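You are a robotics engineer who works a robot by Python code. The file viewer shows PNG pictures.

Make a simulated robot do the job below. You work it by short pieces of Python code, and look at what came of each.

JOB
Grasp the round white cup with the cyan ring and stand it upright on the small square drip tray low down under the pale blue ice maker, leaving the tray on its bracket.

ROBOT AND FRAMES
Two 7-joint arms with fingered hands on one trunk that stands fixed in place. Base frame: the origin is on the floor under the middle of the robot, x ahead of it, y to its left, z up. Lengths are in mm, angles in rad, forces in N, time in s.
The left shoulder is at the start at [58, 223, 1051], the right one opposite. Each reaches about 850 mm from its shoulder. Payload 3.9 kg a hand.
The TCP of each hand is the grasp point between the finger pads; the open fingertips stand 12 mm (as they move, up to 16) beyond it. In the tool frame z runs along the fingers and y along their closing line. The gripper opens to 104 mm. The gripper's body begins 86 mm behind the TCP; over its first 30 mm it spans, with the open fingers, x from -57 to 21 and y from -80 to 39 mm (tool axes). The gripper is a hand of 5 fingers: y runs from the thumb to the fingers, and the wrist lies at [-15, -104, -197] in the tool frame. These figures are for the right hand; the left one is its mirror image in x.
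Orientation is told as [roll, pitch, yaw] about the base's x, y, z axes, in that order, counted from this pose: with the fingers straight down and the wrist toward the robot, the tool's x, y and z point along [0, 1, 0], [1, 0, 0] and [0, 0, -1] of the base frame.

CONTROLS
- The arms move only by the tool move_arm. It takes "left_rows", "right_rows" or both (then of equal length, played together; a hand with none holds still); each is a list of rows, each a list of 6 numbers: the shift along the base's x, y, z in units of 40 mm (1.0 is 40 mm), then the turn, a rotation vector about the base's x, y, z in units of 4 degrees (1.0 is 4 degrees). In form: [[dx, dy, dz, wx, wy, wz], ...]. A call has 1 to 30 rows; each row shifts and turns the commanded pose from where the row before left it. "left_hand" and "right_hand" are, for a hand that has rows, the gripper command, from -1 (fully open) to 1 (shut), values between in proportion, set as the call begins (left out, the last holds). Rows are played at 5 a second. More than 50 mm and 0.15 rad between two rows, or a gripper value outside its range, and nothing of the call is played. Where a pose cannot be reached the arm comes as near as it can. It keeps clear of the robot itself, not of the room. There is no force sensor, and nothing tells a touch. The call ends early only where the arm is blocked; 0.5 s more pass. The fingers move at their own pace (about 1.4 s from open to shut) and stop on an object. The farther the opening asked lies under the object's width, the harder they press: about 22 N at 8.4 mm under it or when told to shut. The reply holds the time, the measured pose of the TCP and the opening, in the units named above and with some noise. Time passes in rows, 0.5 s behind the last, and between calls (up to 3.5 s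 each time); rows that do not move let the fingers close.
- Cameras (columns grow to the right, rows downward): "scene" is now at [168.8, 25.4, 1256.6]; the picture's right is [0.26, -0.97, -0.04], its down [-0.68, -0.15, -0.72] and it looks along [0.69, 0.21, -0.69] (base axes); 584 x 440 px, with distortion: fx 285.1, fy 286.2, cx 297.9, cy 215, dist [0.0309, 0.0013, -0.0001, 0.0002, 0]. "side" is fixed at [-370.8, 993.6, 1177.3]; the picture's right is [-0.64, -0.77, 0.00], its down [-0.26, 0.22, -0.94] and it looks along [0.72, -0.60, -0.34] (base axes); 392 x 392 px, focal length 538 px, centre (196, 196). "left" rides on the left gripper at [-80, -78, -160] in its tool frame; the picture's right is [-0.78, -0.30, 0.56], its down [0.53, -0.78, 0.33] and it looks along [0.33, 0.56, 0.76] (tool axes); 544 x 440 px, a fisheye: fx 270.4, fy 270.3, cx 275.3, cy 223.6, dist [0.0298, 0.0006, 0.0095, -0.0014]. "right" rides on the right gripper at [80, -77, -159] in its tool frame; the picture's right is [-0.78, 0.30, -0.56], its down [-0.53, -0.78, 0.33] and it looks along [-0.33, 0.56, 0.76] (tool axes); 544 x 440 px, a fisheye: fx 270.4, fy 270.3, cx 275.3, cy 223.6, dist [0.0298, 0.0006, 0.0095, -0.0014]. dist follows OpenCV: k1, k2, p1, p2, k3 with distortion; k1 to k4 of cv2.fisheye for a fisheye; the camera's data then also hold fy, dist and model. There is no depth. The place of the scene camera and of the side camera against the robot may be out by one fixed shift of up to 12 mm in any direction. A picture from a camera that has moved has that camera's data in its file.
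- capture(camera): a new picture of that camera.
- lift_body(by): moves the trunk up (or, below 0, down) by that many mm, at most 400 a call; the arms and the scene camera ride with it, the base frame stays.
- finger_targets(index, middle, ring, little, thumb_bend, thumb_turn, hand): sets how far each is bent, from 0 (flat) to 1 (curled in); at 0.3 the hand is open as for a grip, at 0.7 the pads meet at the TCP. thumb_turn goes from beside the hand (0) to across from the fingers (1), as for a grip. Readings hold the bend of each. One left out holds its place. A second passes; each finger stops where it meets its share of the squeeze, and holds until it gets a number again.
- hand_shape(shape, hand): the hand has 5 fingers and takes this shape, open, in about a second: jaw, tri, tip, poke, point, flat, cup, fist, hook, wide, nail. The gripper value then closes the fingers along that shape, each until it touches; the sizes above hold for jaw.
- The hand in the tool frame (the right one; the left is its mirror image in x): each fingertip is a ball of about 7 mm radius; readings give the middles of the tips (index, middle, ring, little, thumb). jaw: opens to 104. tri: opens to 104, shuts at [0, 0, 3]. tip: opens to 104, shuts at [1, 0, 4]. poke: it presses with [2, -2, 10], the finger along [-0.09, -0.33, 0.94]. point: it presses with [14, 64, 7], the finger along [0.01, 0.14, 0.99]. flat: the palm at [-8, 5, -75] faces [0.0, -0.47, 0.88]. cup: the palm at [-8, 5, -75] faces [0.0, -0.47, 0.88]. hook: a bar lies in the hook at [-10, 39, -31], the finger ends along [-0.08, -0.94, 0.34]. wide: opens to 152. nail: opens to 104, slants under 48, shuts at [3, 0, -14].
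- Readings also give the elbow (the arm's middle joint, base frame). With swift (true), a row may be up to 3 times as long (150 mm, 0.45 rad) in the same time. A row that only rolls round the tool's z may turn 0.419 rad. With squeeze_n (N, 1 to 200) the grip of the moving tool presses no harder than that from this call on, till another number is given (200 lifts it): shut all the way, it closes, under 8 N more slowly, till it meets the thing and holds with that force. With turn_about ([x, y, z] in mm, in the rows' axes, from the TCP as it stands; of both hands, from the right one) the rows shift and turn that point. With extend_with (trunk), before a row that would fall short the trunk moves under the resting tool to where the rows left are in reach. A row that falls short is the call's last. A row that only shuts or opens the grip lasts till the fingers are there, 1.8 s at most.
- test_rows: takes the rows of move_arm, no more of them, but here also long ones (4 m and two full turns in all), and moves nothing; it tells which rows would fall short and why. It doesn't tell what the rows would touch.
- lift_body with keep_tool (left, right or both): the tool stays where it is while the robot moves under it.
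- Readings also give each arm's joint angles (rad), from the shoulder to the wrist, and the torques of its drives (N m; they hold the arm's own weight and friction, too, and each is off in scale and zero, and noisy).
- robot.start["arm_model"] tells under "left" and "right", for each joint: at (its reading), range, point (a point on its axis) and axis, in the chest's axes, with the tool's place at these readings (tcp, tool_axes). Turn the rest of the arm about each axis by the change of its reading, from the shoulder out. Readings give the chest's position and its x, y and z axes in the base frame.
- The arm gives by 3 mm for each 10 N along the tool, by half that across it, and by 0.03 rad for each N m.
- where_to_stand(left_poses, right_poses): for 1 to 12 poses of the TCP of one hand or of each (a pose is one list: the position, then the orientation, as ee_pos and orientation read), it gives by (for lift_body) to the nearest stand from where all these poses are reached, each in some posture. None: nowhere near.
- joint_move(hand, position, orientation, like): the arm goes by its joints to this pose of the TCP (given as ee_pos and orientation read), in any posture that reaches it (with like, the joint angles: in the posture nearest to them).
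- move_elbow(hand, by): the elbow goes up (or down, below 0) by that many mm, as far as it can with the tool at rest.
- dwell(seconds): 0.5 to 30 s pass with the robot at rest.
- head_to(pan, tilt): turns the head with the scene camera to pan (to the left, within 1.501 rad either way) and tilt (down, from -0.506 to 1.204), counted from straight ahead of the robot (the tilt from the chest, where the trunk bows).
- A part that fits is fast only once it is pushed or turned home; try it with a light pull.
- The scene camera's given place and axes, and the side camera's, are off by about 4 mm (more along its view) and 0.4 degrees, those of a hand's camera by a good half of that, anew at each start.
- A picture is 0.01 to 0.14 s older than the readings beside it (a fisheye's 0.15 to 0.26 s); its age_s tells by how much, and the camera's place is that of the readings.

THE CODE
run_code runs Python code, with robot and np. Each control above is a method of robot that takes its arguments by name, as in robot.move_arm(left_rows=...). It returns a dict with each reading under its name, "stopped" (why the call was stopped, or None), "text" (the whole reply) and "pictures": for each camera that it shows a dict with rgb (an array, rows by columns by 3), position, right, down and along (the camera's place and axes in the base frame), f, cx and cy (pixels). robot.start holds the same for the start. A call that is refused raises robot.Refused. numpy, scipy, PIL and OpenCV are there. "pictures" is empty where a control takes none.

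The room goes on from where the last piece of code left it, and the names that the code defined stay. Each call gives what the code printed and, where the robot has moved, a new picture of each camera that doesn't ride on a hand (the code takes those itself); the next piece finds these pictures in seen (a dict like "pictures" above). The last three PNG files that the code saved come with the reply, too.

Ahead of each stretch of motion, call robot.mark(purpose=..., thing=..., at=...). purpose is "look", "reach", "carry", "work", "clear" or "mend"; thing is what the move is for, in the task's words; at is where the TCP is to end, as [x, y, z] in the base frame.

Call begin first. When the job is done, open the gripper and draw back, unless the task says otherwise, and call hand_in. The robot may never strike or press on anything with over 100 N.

Request:
begin()

```text
The code runs in /workdir/runs/start0.
time: 0.0
left_ee_pos: [329.5, 285.2, 1062.7]
left_orientation: [-0.002, -0.002, 0.001]
left_finger_gap: 103.7
left_shape: jaw
left_bend: [0.3, 0.3, 0.3, 0.3, 0.3, 0.97]
left_fingertips: [[-6.5, 58.1, 2.8], [10.6, 59.2, 4.6], [28.2, 60.3, 0.4], [42.8, 57.1, -19.0], [0.2, -58.6, 2.5]]
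left_joint angles: [0.408, 1.927, 0.536, 2.354, 1.878, -1.417, 0.923]
left_joint torques: [3.38, 10.66, 5.15, -4.7, -0.8, 0.51, -0.15]
left_elbow: [44.6, 525.5, 1173.6]
right_ee_pos: [305.6, -340.7, 1023.9]
right_orientation: [-0.002, 0.001, 0.003]
right_finger_gap: 104.0
right_shape: jaw
right_bend: [0.3, 0.3, 0.3, 0.3, 0.3, 0.97]
right_fingertips: [[5.4, 58.2, 2.9], [-10.0, 59.8, 3.8], [-28.6, 58.9, -0.5], [-43.5, 56.9, -19.6], [0.0, -59.6, 2.0]]
right_joint angles: [1.766, 1.689, -0.778, 2.419, -1.391, 1.637, -2.379]
right_joint torques: [2.17, -0.36, 4.24, -3.36, -0.52, -0.55, 0.01]
right_elbow: [32.7, -551.7, 1064.6]
trunk travel left (down, up): [-175.0, 216.0]
chest position: [16.6, -0.7, 1056.4]
chest axes: [[0.9861, 0.0004, -0.166], [-0.0004, 1.0, 0.0002], [0.166, -0.0001, 0.9861]]
head pan, tilt: [0.262, 0.602]
at 0 s; pictures: scene, side
```

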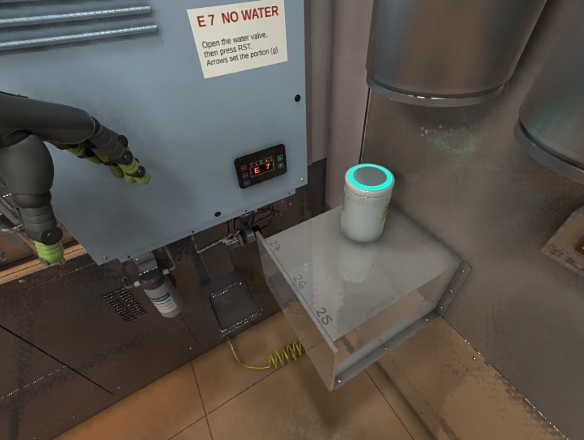

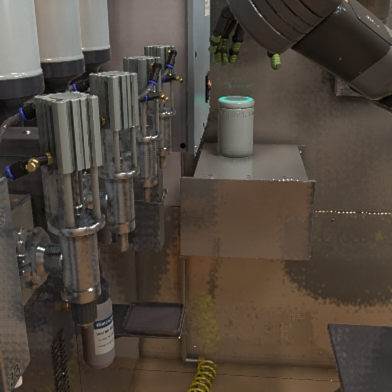

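```python
import numpy as np, cv2
from PIL import Image
S=robot.start
print({k:v for k,v in S.items() if k not in('pictures','text')})
for n,p in S['pictures'].items():
    print(n,{k:v for k,v in p.items() if k!='rgb'})
def up(p,name,s=2,box=None):
    im=Image.fromarray(np.asarray(p['rgb']).astype(np.uint8))
    if box: im=im.crop(box)
    im=im.resize((int(im.width*s),int(im.height*s)),Image.LANCZOS); im.save(name)
up(S['pictures']['scene'],'scene.png',2.4)
up(S['pictures']['side'],'side.png',3)
```

```text
{'stopped': None, 'time': 0.0, 'left_ee_pos': [329.5, 285.2, 1062.7], 'left_orientation': [-0.002, -0.002, 0.001], 'left_finger_gap': 103.7, 'left_shape': 'jaw', 'left_bend': [0.3, 0.3, 0.3, 0.3, 0.3, 0.97], 'left_fingertips': [[-6.5, 58.1, 2.8], [10.6, 59.2, 4.6], [28.2, 60.3, 0.4], [42.8, 57.1, -19.0], [0.2, -58.6, 2.5]], 'left_joint angles': [0.408, 1.927, 0.536, 2.354, 1.878, -1.417, 0.923], 'left_joint torques': [3.38, 10.66, 5.15, -4.7, -0.8, 0.51, -0.15], 'left_elbow': [44.6, 525.5, 1173.6], 'right_ee_pos': [305.6, -340.7, 1023.9], 'right_orientation': [-0.002, 0.001, 0.003], 'right_finger_gap': 104.0, 'right_shape': 'jaw', 'right_bend': [0.3, 0.3, 0.3, 0.3, 0.3, 0.97], 'right_fingertips': [[5.4, 58.2, 2.9], [-10.0, 59.8, 3.8], [-28.6, 58.9, -0.5], [-43.5, 56.9, -19.6], [0.0, -59.6, 2.0]], 'right_joint angles': [1.766, 1.689, -0.778, 2.419, -1.391, 1.637, -2.379], 'right_joint torques': [2.17, -0.36, 4.24, -3.36, -0.52, -0.55, 0.01], 'right_elbow': [32.7, -551.7, 1064.6], 'trunk travel left (down, up)': [-175.0, 216.0], 'chest position': [16.6, -0.7, 1056.4], 'chest axes': [[0.9861, 0.0004, -0.166], [-0.0004, 1.0, 0.0002], [0.166, -0.0001, 0.9861]], 'head pan, tilt': [0.262, 0.602], 'arm_model': {'left': {'at': [0.40911, 1.92632, 0.53582, 2.35427, 1.87745,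 -1.41686, 0.9238], 'range': [[-1.15192, 2.96706], [-0.40143, 2.56563], [-2.56563, 2.56563], [0.03491, 2.51327], [-2.86234, 2.86234], [-2.00713, 2.00713], [-3.00197, 3.00197]], 'point': [[40.5, 153.8, 0.6], [40.5, 223.3, 0.6], [26.9, 315.4, 32.0], [7.2, 526.8, 120.8], [64.2, 461.4, 168.1], [171.5, 299.5, 235.6], [211.5, 299.5, 197.7]], 'axis': [[0.0, -1.0, 0.0002], [0.9177, 0.0, 0.3973], [0.1383, -0.9375, -0.3193], [0.7888, 0.2992, -0.537], [-0.522, 0.7874, -0.3279], [-0.5476, -0.6041, -0.579], [-0.7263, -0.0005, 0.6874]], 'slides': [False, False, False, False, False, False, False], 'tcp': [307.3, 284.5, 58.4], 'tool_axes': [[-0.0015, 1.0, -0.0009], [0.9861, 0.0016, 0.1663], [0.1663, -0.0006, -0.9861]]}, 'right': {'at': [1.76592, 1.68861, -0.77824, 2.41938, -1.39138, 1.63712, -2.37888], 'range': [[-1.15192, 2.96706], [-0.40143, 2.56563], [-2.56563, 2.56563], [0.03491, 2.51327], [-2.86234, 2.86234], [-2.00713, 2.00713], [-3.00197, 3.00197]], 'point': [[40.5, -153.3, 0.7], [40.5, -222.8, 0.7], [29.1, -320.4, -1.5], [13.6, -549.8, 10.0], [63.6, -497.3, 77.2], [155.7, -355.3, 193.9], [195.6, -355.3, 156.1]], 'axis': [[0.0, -1.0, 0.0002], [0.1933, -0.0002, -0.9811], [-0.1154, -0.9931, -0.0225], [-0.8295, 0.0839, 0.5521], [0.4478, 0.6906, 0.5679], [-0.4763, 0.7218, -0.5022], [0.7253, -0.0003, -0.6884]], 'slides': [False, False, False, False, False, False, False], 'tcp': [291.2, -340.5, 16.6], 'tool_axes': [[-0.001, 1.0, -0.0015], [0.9863, 0.0013, 0.1649], [0.1649, -0.0014, -0.9863]]}}}
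scene {'position': array([ 168.8,   25.4, 1256.6]), 'right': array([ 0.2554, -0.9659, -0.0431]), 'down': array([-0.6759, -0.1465, -0.7223]), 'along': array([ 0.6913,  0.2136, -0.6903]), 'f': 285.1, 'cx': 297.9, 'cy': 215.0, 'fy': 286.2, 'dist': array([ 0.0309,  0.0013, -0.0001,  0.0002,  0.    ]), 'model': 'radial', 'age_s': 0.095}
right {'position': array([ 229.5, -259.8, 1183.9]), 'right': array([ 0.2978, -0.7754,  0.5568]), 'down': array([-0.7757, -0.5365, -0.3323]), 'along': array([ 0.5564, -0.333 , -0.7613]), 'f': 270.4, 'cx': 275.3, 'cy': 223.6, 'fy': 270.3, 'dist': array([ 0.0298,  0.0006,  0.0095, -0.0014]), 'model': 'fisheye', 'age_s': 0.176}
left {'position': array([ 251.2,  203.5, 1224.8]), 'right': array([-0.2954, -0.7772, -0.5556]), 'down': array([-0.778 ,  0.5332, -0.3324]), 'along': array([ 0.5546,  0.3341, -0.7621]), 'f': 270.4, 'cx': 275.3, 'cy': 223.6, 'fy': 270.3, 'dist': array([ 0.0298,  0.0006,  0.0095, -0.0014]), 'model': 'fisheye', 'age_s': 0.247}
side {'position': array([-370.8,  993.6, 1177.3]), 'right': array([-0.6392, -0.769 ,  0.    ]), 'down': array([-0.2649,  0.2202, -0.9388]), 'along': array([ 0.7219, -0.6001, -0.3445]), 'f': 538.5, 'cx': 196.0, 'cy': 196.0, 'age_s': 0.106}
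at 0 s; pictures: scene.png, side.png
```

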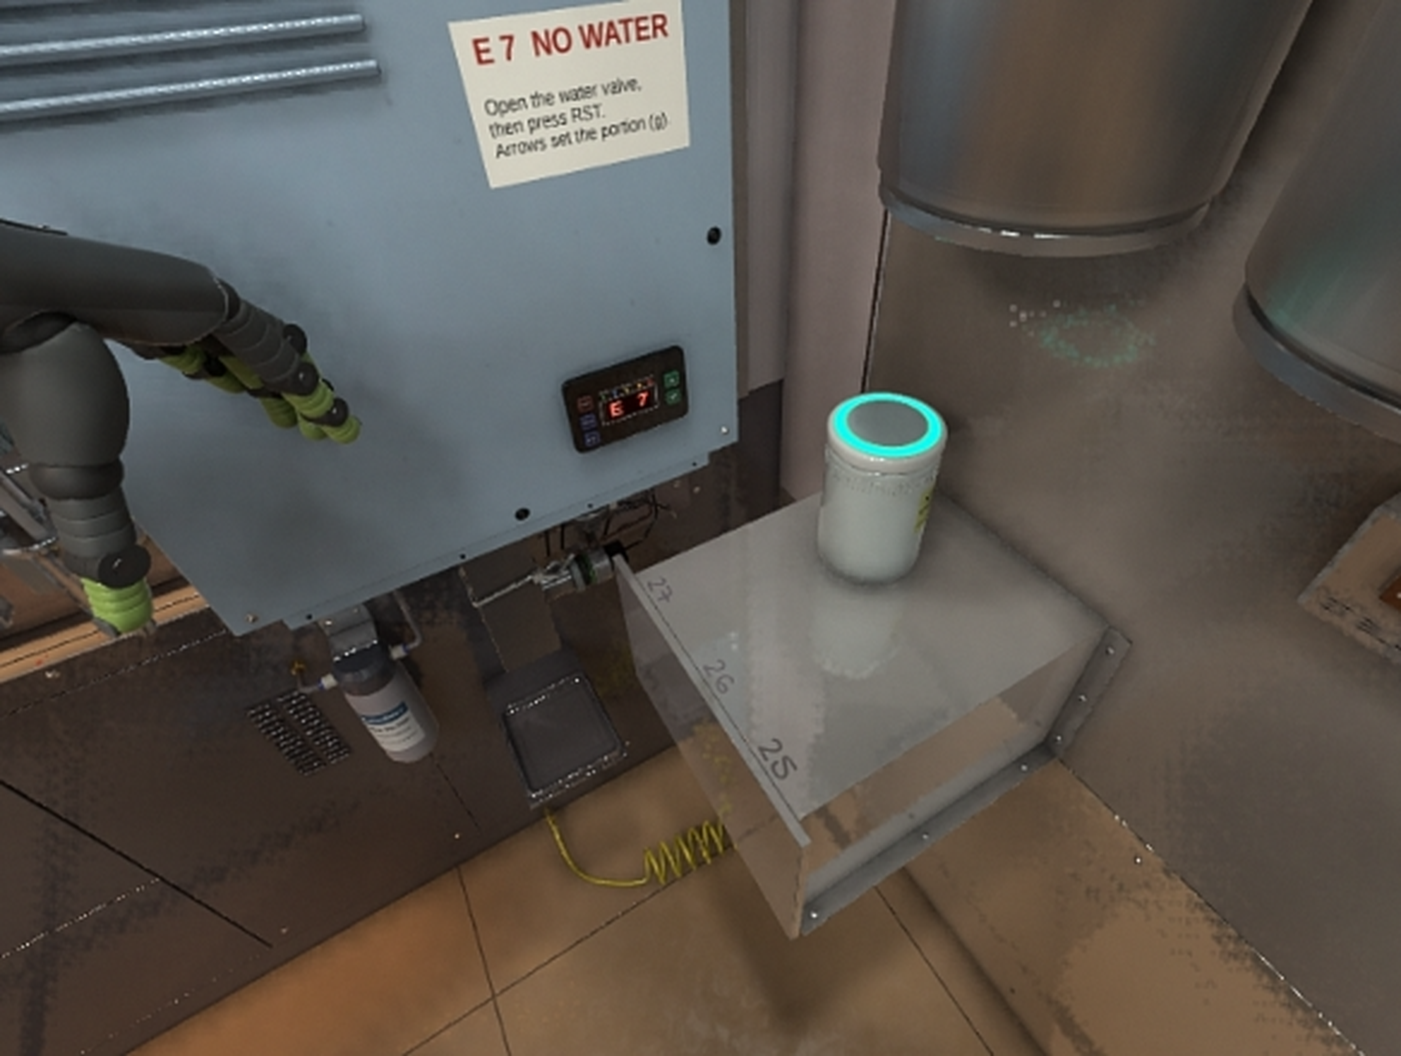

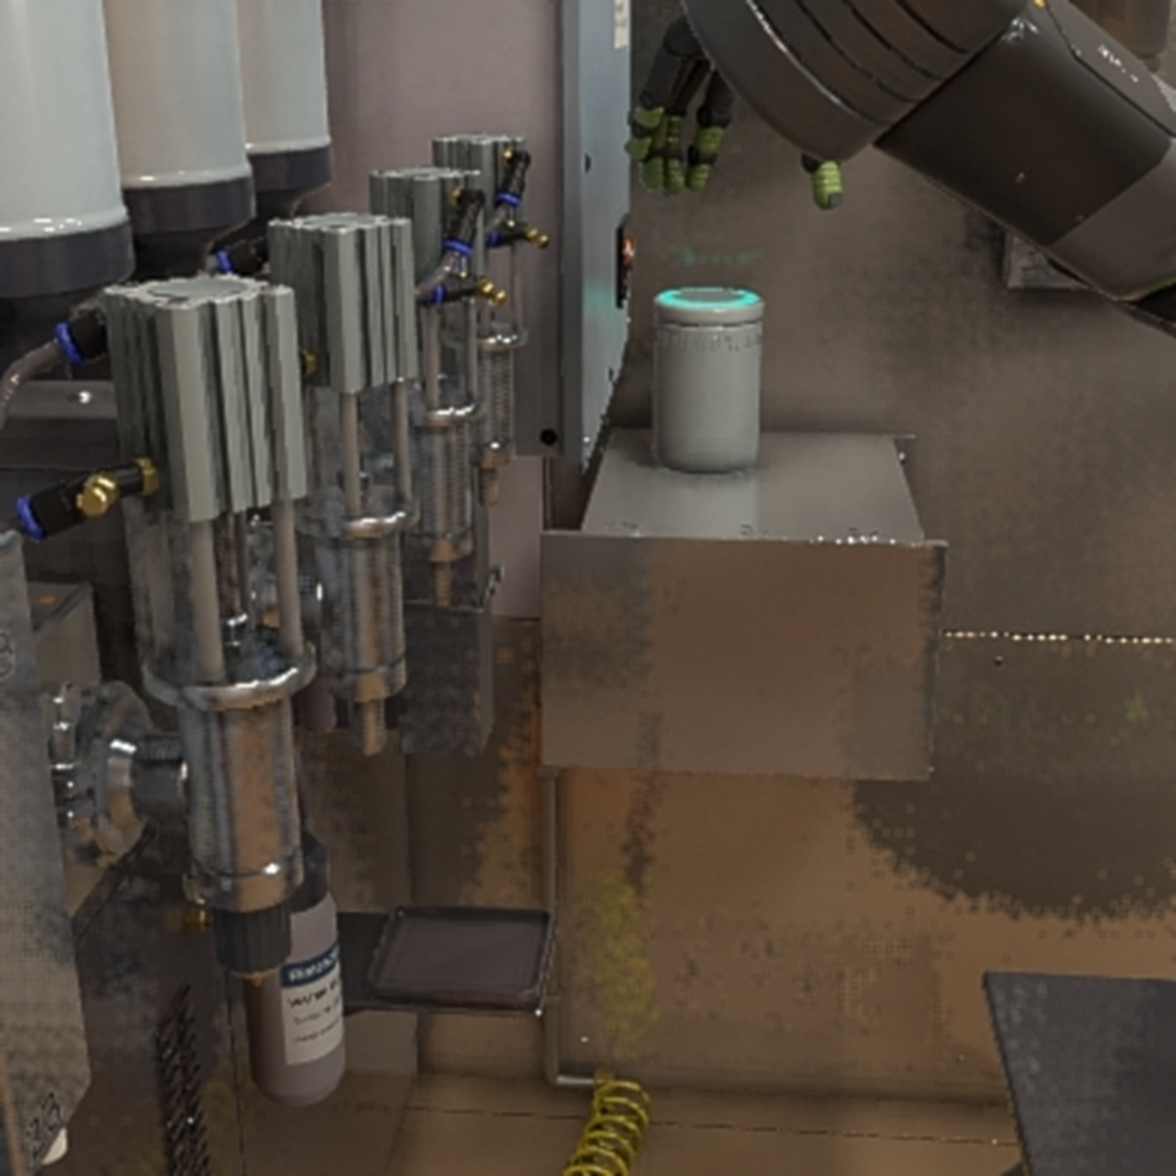

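```python
up(S['pictures']['left'],'left.png',2.4)
up(S['pictures']['right'],'right.png',2.4)
up(S['pictures']['scene'],'sc2.png',6,(170,190,350,360))
```

```text
at 0 s; pictures: left.png, right.png, sc2.png
```

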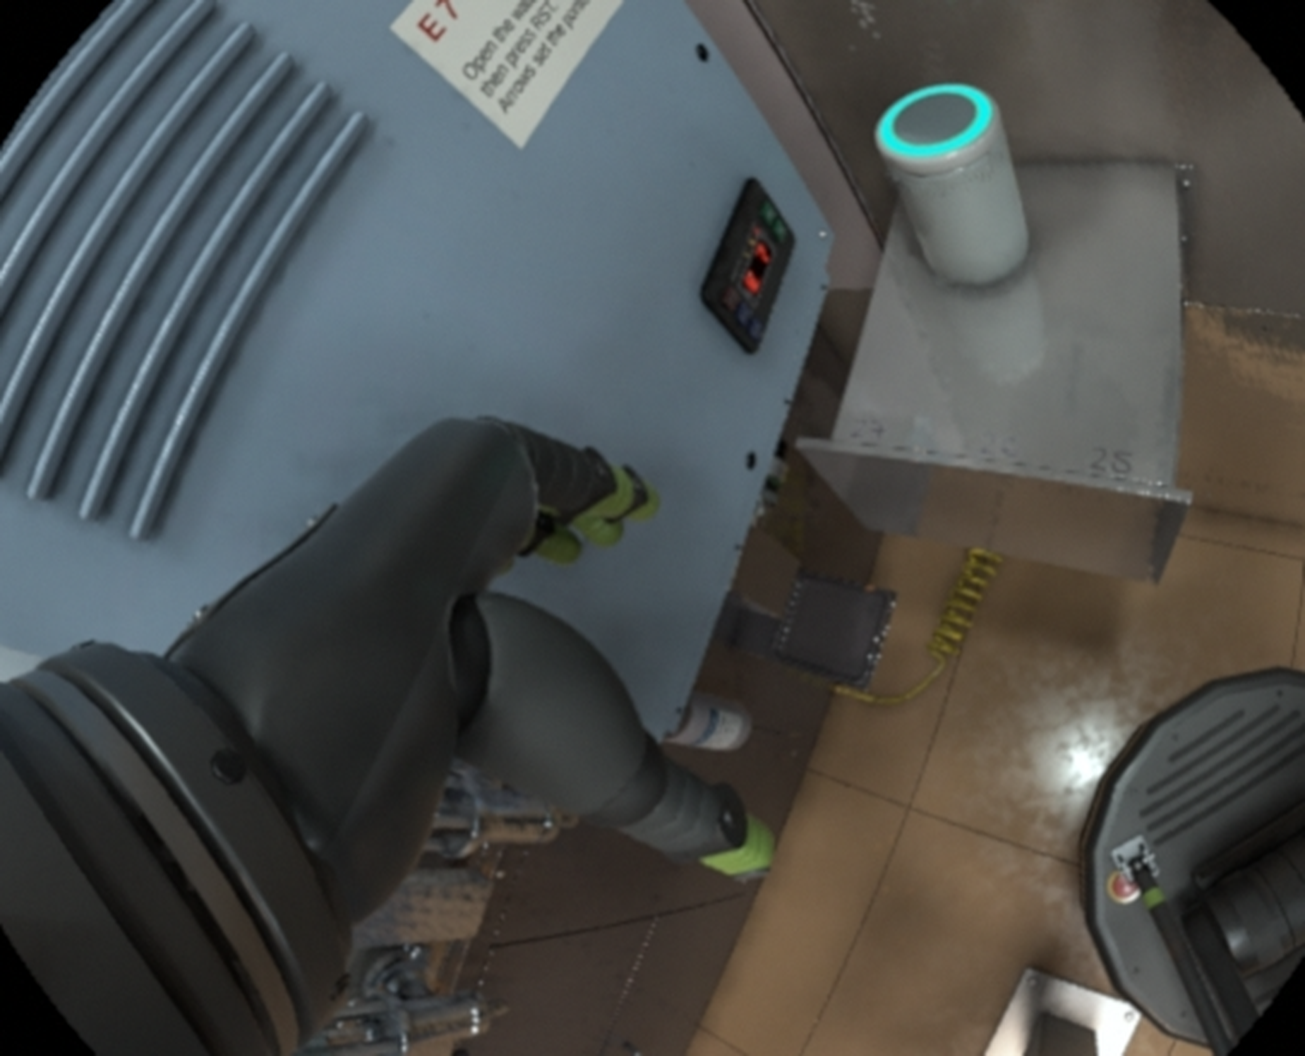

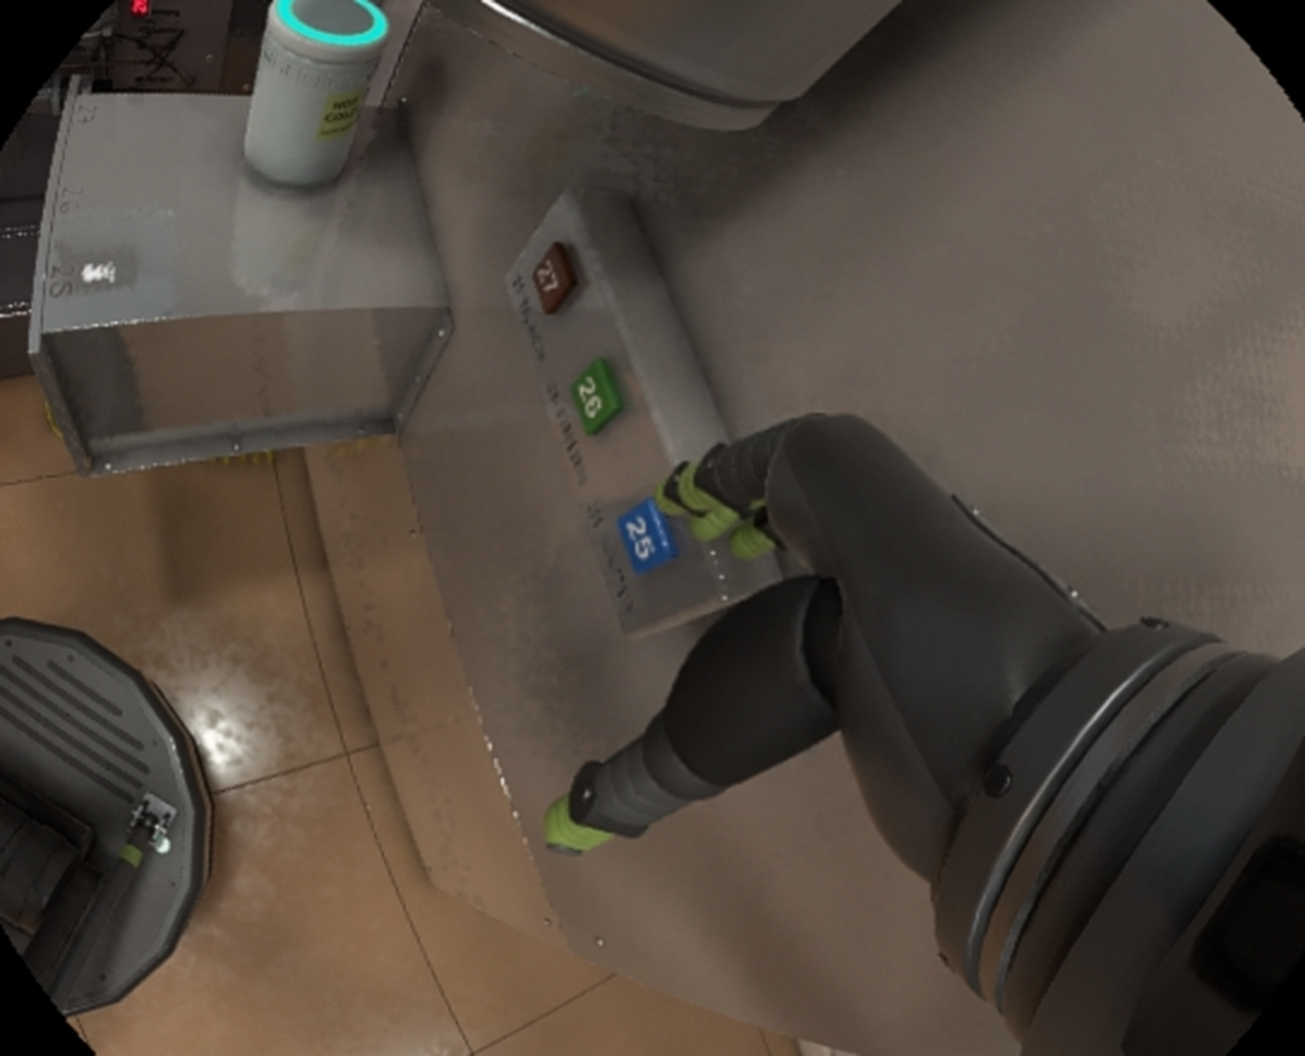

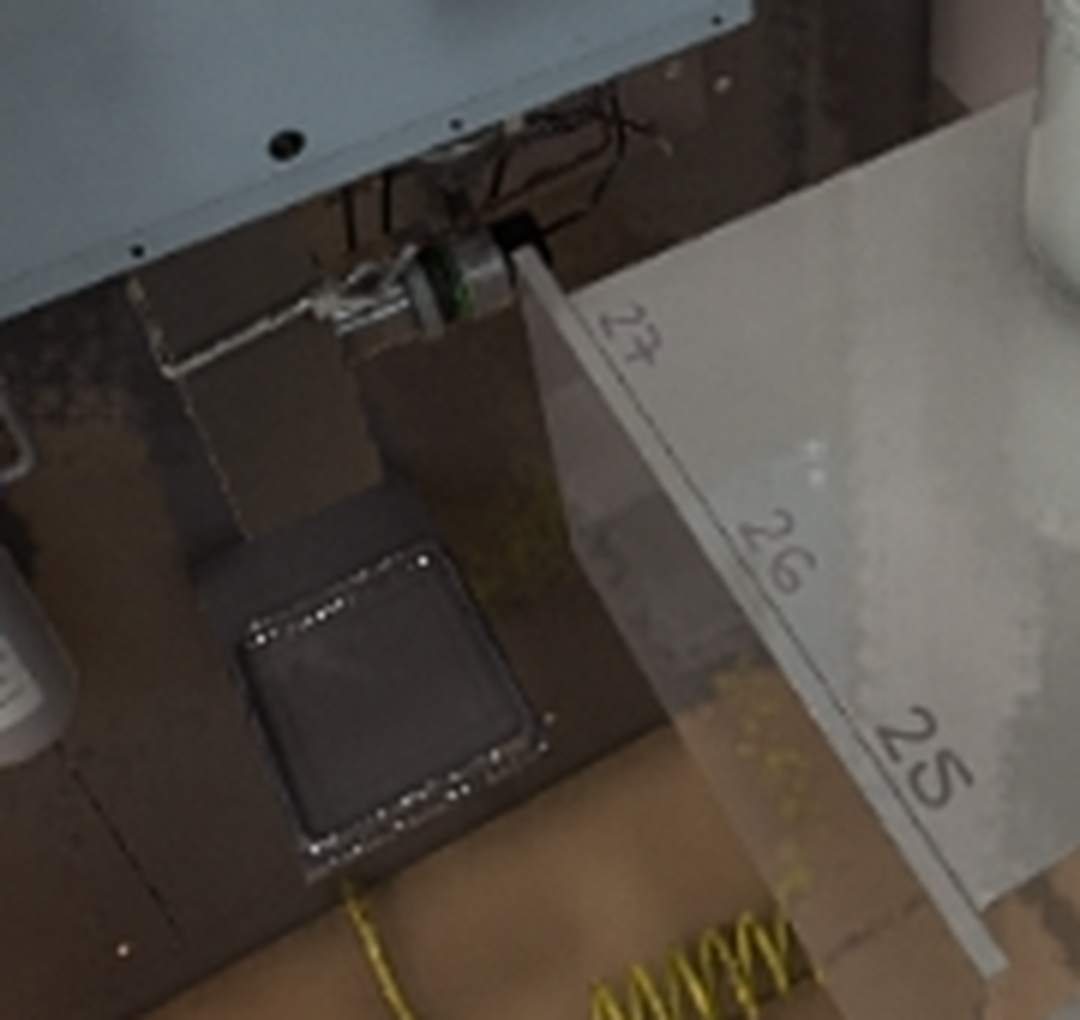

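```python
def ray(p,u,v):
    f=p['f'];fy=p.get('fy',f)
    K=np.array([[f,0,p['cx']],[0,fy,p['cy']],[0,0,1.]])
    pt=np.array([[[u,v]]],float)
    m=p.get('model')
    if m=='fisheye': x=cv2.fisheye.undistortPoints(pt,K,np.array(p['dist'],float))[0,0]
    elif m=='radial': x=cv2.undistortPoints(pt,K,np.array(p['dist'],float))[0,0]
    else: x=np.array([(u-p['cx'])/f,(v-p['cy'])/fy])
    d=x[0]*np.array(p['right'])+x[1]*np.array(p['down'])+np.array(p['along'])
    return np.array(p['position'],float),d/np.linalg.norm(d)
def proj(p,X):
    X=np.atleast_2d(np.array(X,float))-np.array(p['position'])
    c=np.stack([X@np.array(p['right']),X@np.array(p['down']),X@np.array(p['along'])],1)
    f=p['f'];fy=p.get('fy',f);m=p.get('model')
    if m=='fisheye':
        r=np.hypot(c[:,0],c[:,1]);th=np.arctan2(r,c[:,2]);k=p['dist']
        td=th*(1+k[0]*th**2+k[1]*th**4+k[2]*th**6+k[3]*th**8)
        return np.stack([p['cx']+f*td*c[:,0]/r,p['cy']+fy*td*c[:,1]/r],1)
    K=np.array([[f,0,p['cx']],[0,fy,p['cy']],[0,0,1.]])
    d=np.array(p['dist'],float) if m=='radial' else np.zeros(5)
    return cv2.projectPoints(c,np.zeros(3),np.zeros(3),K,d)[0][:,0]
def tri(obs):
    A=np.zeros((3,3));b=np.zeros(3);rs=[]
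    for p,u,v in obs:
        o,d=ray(p,u,v);M=np.eye(3)-np.outer(d,d);A+=M;b+=M@o;rs.append((o,M))
    X=np.linalg.solve(A,b)
    return X.round(1),[round(float(np.linalg.norm(M@(X-o))),1) for o,M in rs]
def onz(p,u,v,z):
    o,d=ray(p,u,v);return (o+d*(z-o[2])/d[2]).round(1)
P=S['pictures']
def o(n,u,v,s=None,box=(0,0)):
    s=s or {'side':3}.get(n,2.4)
    return (P[n],(u+.5)/s-.5+box[0],(v+.5)/s-.5+box[1])
pts={
'cuptop':[o('scene',887,425),o('side',708,298),o('left',935,121)],
'cuptop sl':[o('scene',887,425),o('left',935,121)],
'cuptop ss':[o('scene',887,425),o('side',708,298)],
'plate top far(27)':[o('scene',616,557),o('side',543,532),o('left',797,442),o('right',75,78)],
'plate top near':[o('scene',805,843),o('side',945,543),o('left',1190,497),o('right',33,352)],
'plate bot near':[o('scene',795,937),o('side',931,779),o('left',1157,581),o('right',82,475)],
'plate bot far':[o('scene',637,672),o('side',543,768),o('left',868,530)],
'shelf back near':[o('scene',1108,625),o('side',895,436),o('left',1176,165),o('right',447,308)],
'tray c1':[o('scene',533,806),o('side',541,1012),o('left',868,682)],
'tray c2':[o('scene',627,755),o('side',553,912),o('left',895,594)],
'tray c3':[o('scene',580,670),o('side',396,906),o('left',802,573)],
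'tray c4':[o('scene',500,706),o('side',366,1000),o('left',775,652)],
'ice br':[o('scene',737,441),o('left',832,234)],
'ice bl':[o('scene',236,635),o('left',672,742),o('side',583,470)],
'screw':[o('scene',714,236),o('left',702,52)],
'screw2':[o('scene',522,514),o('left',751,460)],
'paper bl':[o('scene',491,187),o('left',522,147)],
}
for k,v in pts.items(): print(k,*tri(v))
```

```text
cuptop [631.8  22.4 929.7] [4.0, 5.0, 1.1]
cuptop sl [632.4  20.8 926.5] [1.4, 1.4]
cuptop ss [632.4  22.6 929.8] [4.5, 4.5]
plate top far(27) [578.4 250.2 776.8] [5.0, 5.7, 1.2, 6.8]
plate top near [359.3  30.  778.5] [5.4, 4.1, 1.5, 5.8]
plate bot near [357.5  30.8 580.3] [4.0, 2.8, 1.6, 4.8]
plate bot far [573.3 255.9 580.7] [1.9, 1.7, 3.5]
shelf back near [ 591.2 -184.7  781.1] [4.6, 3.3, 0.4, 3.8]
tray c1 [452.5 356.5 454.1] [5.5, 0.4, 5.7]
tray c2 [534.3 272.7 465.4] [6.0, 6.5, 0.5]
tray c3 [626.4 369.7 469.4] [3.0, 2.2, 4.9]
tray c4 [552.8 451.9 457.5] [8.1, 4.5, 5.3]
ice br [604.5 137.  915.3] [2.7, 2.7]
ice bl [352.5 392.9 909.3] [11.8, 12.4, 3.2]
screw [ 592.4  146.1 1084.3] [1.6, 1.6]
screw2 [475.8 264.1 925.9] [1.9, 1.9]
paper bl [ 498.6  237.2 1139.3] [0.9, 0.9]
at 0 s; pictures: none, as the robot has not moved
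```

```python
def up(p,name,s=2,box=None,g=1.0):
    a=np.asarray(p['rgb']).astype(float)/255
    im=Image.fromarray((a**g*255).clip(0,255).astype(np.uint8))
    if box: im=im.crop(box)
    im=im.resize((int(im.width*s),int(im.height*s)),Image.BICUBIC); im.save(name)
up(P['side'],'a.png',7,(70,170,230,380),0.65)
up(P['left'],'b.png',5,(120,170,400,440),0.65)
up(P['right'],'c.png',7,(0,0,180,120),0.7)
```

```text
at 0 s; pictures: a.png, b.png, c.png
```

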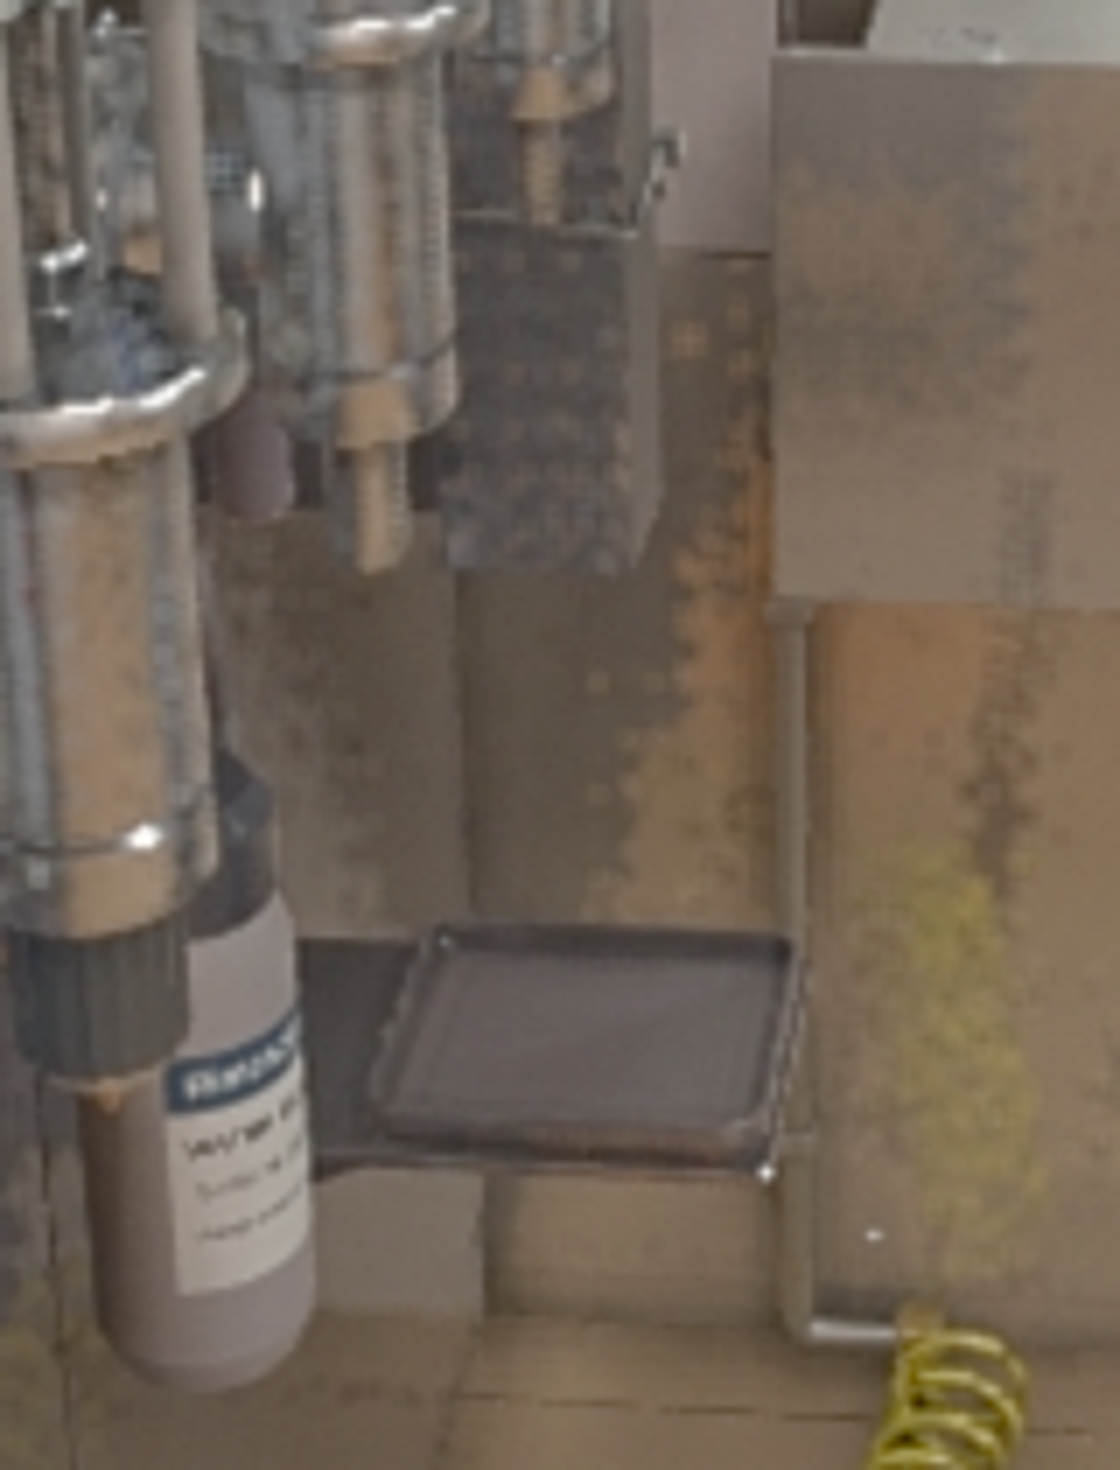

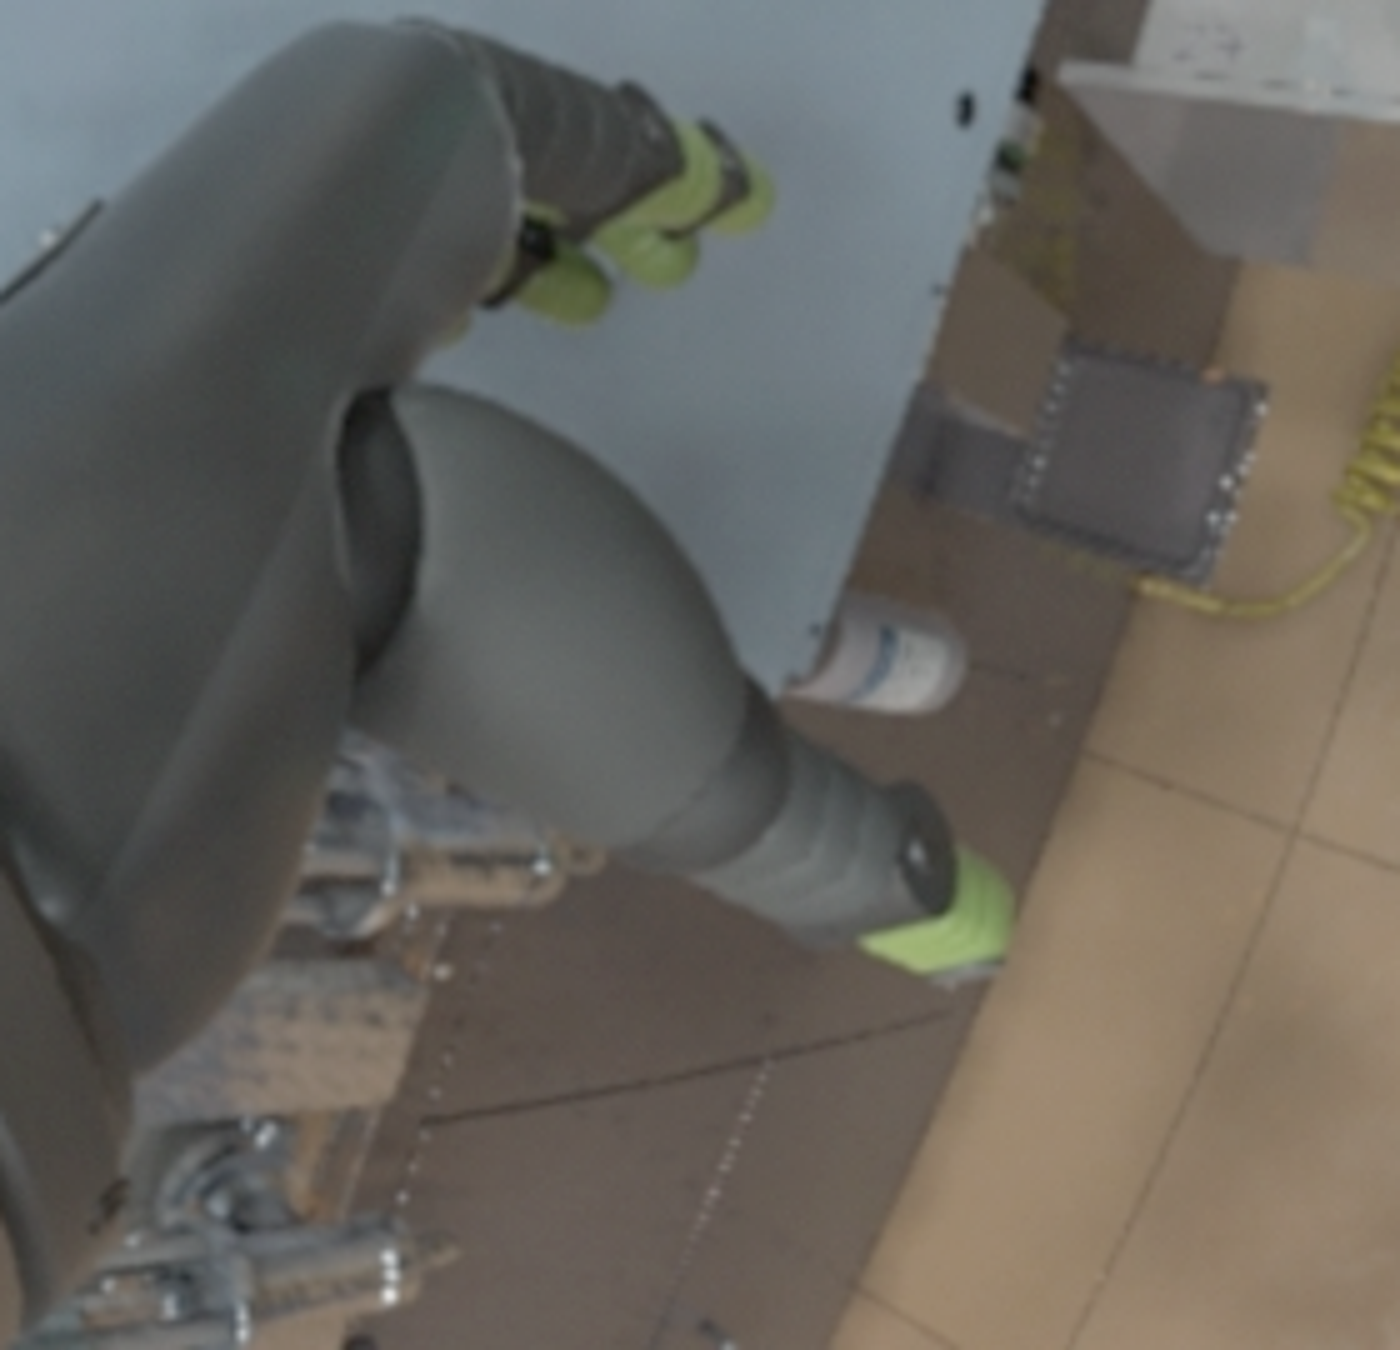

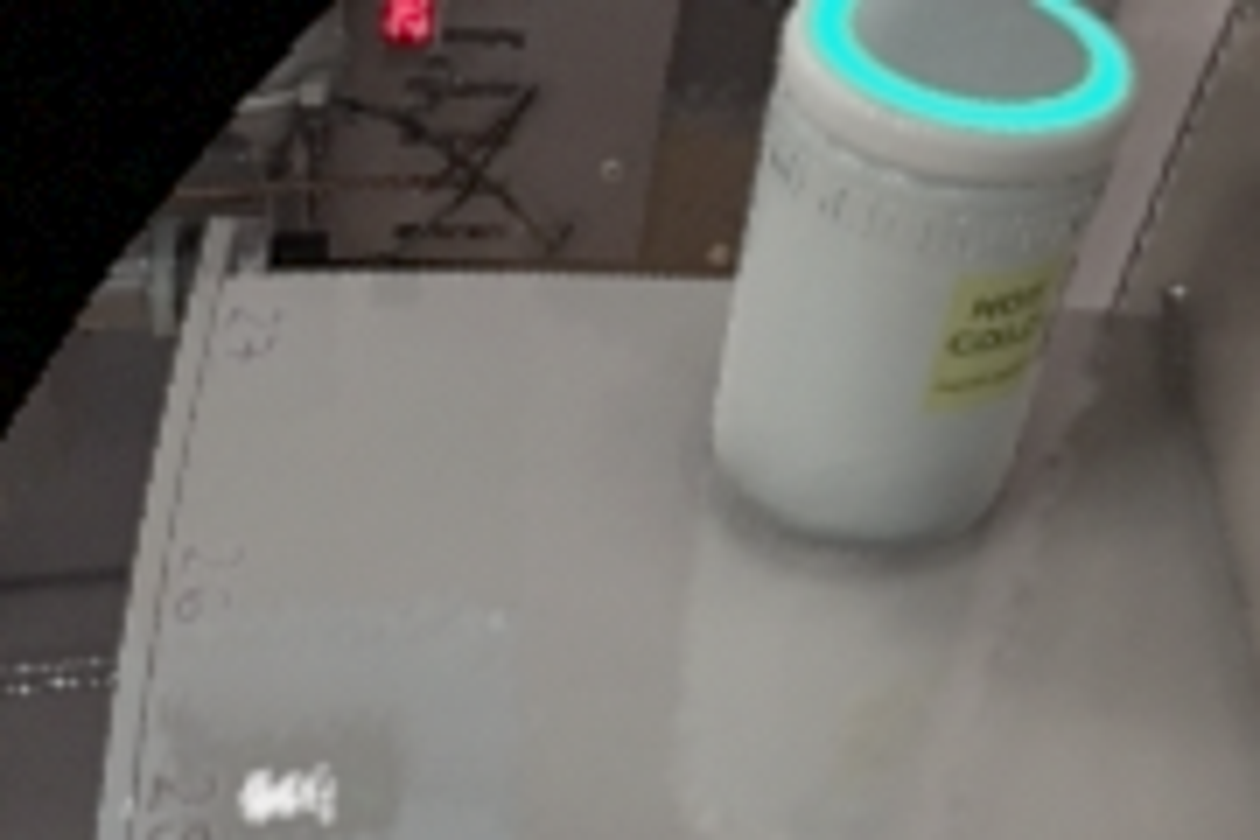

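```python
from scipy.optimize import least_squares
from scipy.spatial.transform import Rotation as Rot
A=lambda u,v:o('side',u,v,7,(70,170))
B=lambda u,v:o('left',u,v,5,(120,170))
C=lambda u,v:o('scene',u,v,6,(170,190))
D=lambda u,v:o('right',u,v,7,(0,0))
# ring fits
def ring(p):
    a=np.asarray(p['rgb']).astype(float)
    m=(a[...,1]>170)&(a[...,2]>160)&(a[...,0]<a[...,1]-70)
    n,l,st,c=cv2.connectedComponentsWithStats(m.astype(np.uint8))
    i=1+np.argmax(st[1:,4]); ys,xs=np.nonzero(l==i); return xs,ys
cal={
'plate top far':[C(522,252),A(773,50),B(1060,68),D(212,217)],
'plate top near':[C(988,978),o('side',945,545),o('left',1190,500),o('right',30,352)],
'plate bot near':pts['plate bot near'],
'plate bot far':[C(577,548),A(775,598),B(1210,250)],
'shelf back near':pts['shelf back near'],
'screw':pts['screw'],'screw2':pts['screw2'],'paper':pts['paper bl'],'icebr':pts['ice br'],
'cuptop':pts['cuptop'],
'chute fl':[C(245,540),A(632,572),B(1028,432)],
'chute fr':[C(385,485),A(660,505),B(1068,318)],
'brk fl':[C(310,882),A(766,1172),B(1212,590)],
}
names=['scene','side','left','right']
def nm(p):
    for n in names:
        if p is P[n]: return n
def adj(p,x):
    q=dict(p);R=Rot.from_rotvec(x[3:]).as_matrix()
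    q['position']=np.array(p['position'])+x[:3]
    for k in('right','down','along'): q[k]=R@np.array(p[k])
    return q
keys=list(cal)
X0=np.array([tri(cal[k])[0] for k in keys])
def R_of(ori):
    base=np.array([[0,1,0],[1,0,0],[0,0,-1]]).T
    return Rot.from_euler('xyz',ori).as_matrix()@base
def res(x):
    Q={n:adj(P[n],x[6*i:6*i+6]) for i,n in enumerate(names)}
    X=x[24:].reshape(-1,3);r=[]
    for k,Xk in zip(keys,X):
        for p,u,v in cal[k]: r+=list((proj(Q[nm(p)],Xk)[0]-[u,v])/0.7)
    for i,n in enumerate(names):
        sp,sr=(8,0.006) if i<2 else (2.5,0.006)
        r+=list(x[6*i:6*i+3]/sp)+list(x[6*i+3:6*i+6]/sr)
    return np.array(r)
sol=least_squares(res,np.r_[np.zeros(24),X0.ravel()],loss='soft_l1')
off={n:sol.x[6*i:6*i+6] for i,n in enumerate(names)}
for n in names: print(n,off[n][:3].round(1),np.degrees(off[n][3:]).round(2))
Q={n:adj(P[n],off[n]) for n in names}
s2=np.sqrt(.5)
def nu(X): X=np.array(X); return np.array([(X[...,0]+X[...,1])*s2,(X[...,0]-X[...,1])*s2,X[...,2]]).T.round(1)
def xy(n,u,z): return np.array([(n+u)*s2,(n-u)*s2,z])
def T(obs):
    X,r=tri([(Q[nm(p)],u,v) for p,u,v in obs]); return X,nu(X),r
for k in keys: print(k,*T(cal[k]))
more={'chute mid':[C(170,375),A(635,232)],
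'noz1':[o('side',492,500),B(600,858)],'noz2':[o('side',443,603),B(458,1250)],
'tray fl':[C(310,852),A(752,1132),B(1205,568)],
'tray fr':[C(538,738),A(795,935),B(1262,390)],
'tray br':[C(440,540),A(438,925),B(1068,345)],
'tray bl':[C(238,640),A(370,1110),B(1010,510)],
'filter bottom':[o('scene',415,745),A(200,1370),B(945,665)],
'motor':[C(440,290),B(1010,160),D(165,280)],
}
for k in more: print(k,*T(more[k]))
```

```text
scene [ 3.5 -1.6  0.7] [ 0.   -0.   -0.08]
side [ 1.6 -1.2 -6.2] [0.18 0.11 0.14]
left [ 1.   0.7 -1.4] [ 0.18 -0.07  0.24]
right [-1.7 -0.4  2.2] [ 0.06  0.03 -0.05]
plate top far [582.8 254.3 772.9] [591.9 232.3 772.9] [0.9, 0.2, 1.4, 1.7]
plate top near [360.9  33.2 770.8] [278.7 231.7 770.8] [1.0, 1.1, 1.1, 1.0]
plate bot near [360.8  32.6 571.4] [278.2 232.1 571.4] [0.6, 2.1, 1.1, 1.3]
plate bot far [581.5 256.7 568.9] [592.7 229.7 568.9] [1.0, 0.7, 1.6]
shelf back near [ 599.7 -186.7  771.4] [292.  556.1 771.4] [1.2, 1.0, 0.5, 0.6]
screw [ 605.8  146.8 1079.7] [ 532.2  324.6 1079.7] [0.3, 0.3]
screw2 [484.6 267.8 918.2] [532.  153.3 918.2] [0.2, 0.2]
paper [ 510.9  240.7 1135.8] [ 531.5  191.1 1135.8] [0.3, 0.3]
icebr [618.4 137.9 905.9] [534.8 339.8 905.9] [1.0, 1.0]
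cuptop [645.1  19.2 919.3] [469.7 442.6 919.3] [0.6, 0.9, 0.6]
chute fl [510.6 370.3 642.9] [622.9  99.2 642.9] [1.2, 1.1, 1.3]
chute fr [554.1 327.5 637.2] [623.4 160.2 637.2] [0.6, 1.0, 1.6]
brk fl [451.7 362.5 445.3] [575.7  63.1 445.3] [0.8, 1.8, 1.9]
chute mid [506.4 368.2 758.4] [618.4  97.7 758.4] [0.6, 0.6]
noz1 [343.1 474.7 898.7] [578.3 -93.1 898.7] [0.5, 0.5]
noz2 [233.7 584.7 895. ] [ 578.7 -248.2  895. ] [0.3, 0.3]
tray fl [461.4 361.2 456. ] [581.7  70.9 456. ] [2.2, 1.1, 3.1]
tray fr [540.6 278.8 457.7] [579.4 185.1 457.7] [2.3, 3.2, 2.5]
tray br [634.4 371.9 456.6] [711.6 185.6 456.6] [3.1, 1.4, 3.0]
tray bl [554.4 452.  456.4] [711.6  72.4 456.4] [1.7, 2.5, 2.3]
filter bottom [493.5 548.  436. ] [736.5 -38.5 436. ] [4.1, 1.5, 5.4]
motor [594.6 301.9 722. ] [633.9 207.  722. ] [3.0, 0.9, 3.5]
at 0 s; pictures: none, as the robot has not moved
```

```python
# cup ring fit in all cameras
def ringmask(p):
    a=np.asarray(p['rgb']).astype(float)
    return (a[...,1]+a[...,2])/2-a[...,0]
def ring_pts(p):
    m=ringmask(p); thr=0.5*np.percentile(m[m>60],90)
    n,l,st,c=cv2.connectedComponentsWithStats((m>thr).astype(np.uint8))
    i=1+np.argmax(st[1:,4]); mm=cv2.dilate((l==i).astype(np.uint8),np.ones((5,5),np.uint8))
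    s=6
    big=cv2.resize(m*mm,None,fx=s,fy=s,interpolation=cv2.INTER_CUBIC)
    cs,_=cv2.findContours((big>thr).astype(np.uint8),cv2.RETR_EXTERNAL,cv2.CHAIN_APPROX_NONE)
    c=max(cs,key=len)[:,0].astype(float); c=(c+.5)/s-.5
    return c[::10]
RP={n:ring_pts(P[n]) for n in names}
RP['right']=RP['right'][RP['right'][:,1]>8]
def ringres(cam,pts2,c,r):
    t=np.linspace(0,2*np.pi,720); X=np.c_[c[0]+r*np.cos(t),c[1]+r*np.sin(t),np.full_like(t,c[2])]
    q=proj(cam,X); d=np.linalg.norm(pts2[:,None]-q[None],axis=2); j=d.argmin(1)
    tg=q[(j+1)%719]-q[(j-1)%719]; tg/=np.linalg.norm(tg,axis=1)[:,None]
    e=pts2-q[j]; return e[:,0]*tg[:,1]-e[:,1]*tg[:,0]
for cams,lab in((P,'raw'),(Q,'adj')):
    f=least_squares(lambda x:np.concatenate([ringres(cams[n],RP[n],x[:3],x[3]) for n in names]),[640,20,922,40],diff_step=1e-4,loss='soft_l1')
    print(lab,f.x.round(1),nu(f.x[:3]),[round(float(np.std(ringres(cams[n],RP[n],f.x[:3],f.x[3]))),2) for n in names])
c=f.x
def overlay(p,cam,curves,name,s,box,g=0.7):
    up(p,name,s,box,g); im=np.array(Image.open(name)).copy()
    for X in curves:
        q=(proj(cam,X)-np.array(box[:2])+.5)*s-.5
        cv2.polylines(im,[q.round().astype(np.int32)],False,(255,0,0),1)
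    Image.fromarray(im).save(name); return im
def circ(c,r,z):
    t=np.linspace(0,2*np.pi,60); return np.c_[c[0]+r*np.cos(t),c[1]+r*np.sin(t),np.full_like(t,z)]
cv=[circ(c,47,z) for z in(c[2]-8,c[2]-60,785)]+[circ(c,38,768)]
ims=[overlay(P['scene'],Q['scene'],cv,'t.png',6,(325,150,415,260)),overlay(P['side'],Q['side'],cv,'t.png',6,(195,70,285,180)),overlay(P['left'],Q['left'],cv,'t.png',6,(350,20,440,130)),overlay(P['right'],Q['right'],cv,'t.png',6,(85,0,175,110))]
Image.fromarray(np.vstack([np.hstack(ims[:2]),np.hstack(ims[2:])])).save('t.png')
print('box corner',T([o('scene',1298,600),o('right',505,277)]))
print('shelf front near',T([C(980,908),o('left',1172,483),o('right',44,332),o('side',925,540)]))
print('shelf front far',T([C(570,295),o('left',832,437),D(228,270)]))
print('ice bottom',T([o('scene',708,464),o('left',829,287)]))
```

```text
raw [639.3  18.3 923.3  42.3] [464.9 439.1 923.3] [1.08, 1.9, 0.76, 1.93]
adj [643.5  19.3 921.6  42.2] [468.7 441.4 921.6] [0.14, 0.69, 0.13, 1.94]
box corner (array([ 509.8, -226.2,  922.9]), array([200.5, 520.4, 922.9]), [1.0, 1.0])
shelf front near (array([377.9,  37.1, 771.6]), array([293.4, 241. , 771.6]), [1.7, 1.7, 1.2, 0.5])
shelf front far (array([567.2, 227.6, 772.2]), array([562. , 240.1, 772.2]), [0.4, 0.2, 0.3])
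ice bottom (array([603.8, 161.7, 883.8]), array([541.3, 312.6, 883.8]), [3.0, 3.0])
at 0 s; pictures: t.png
```

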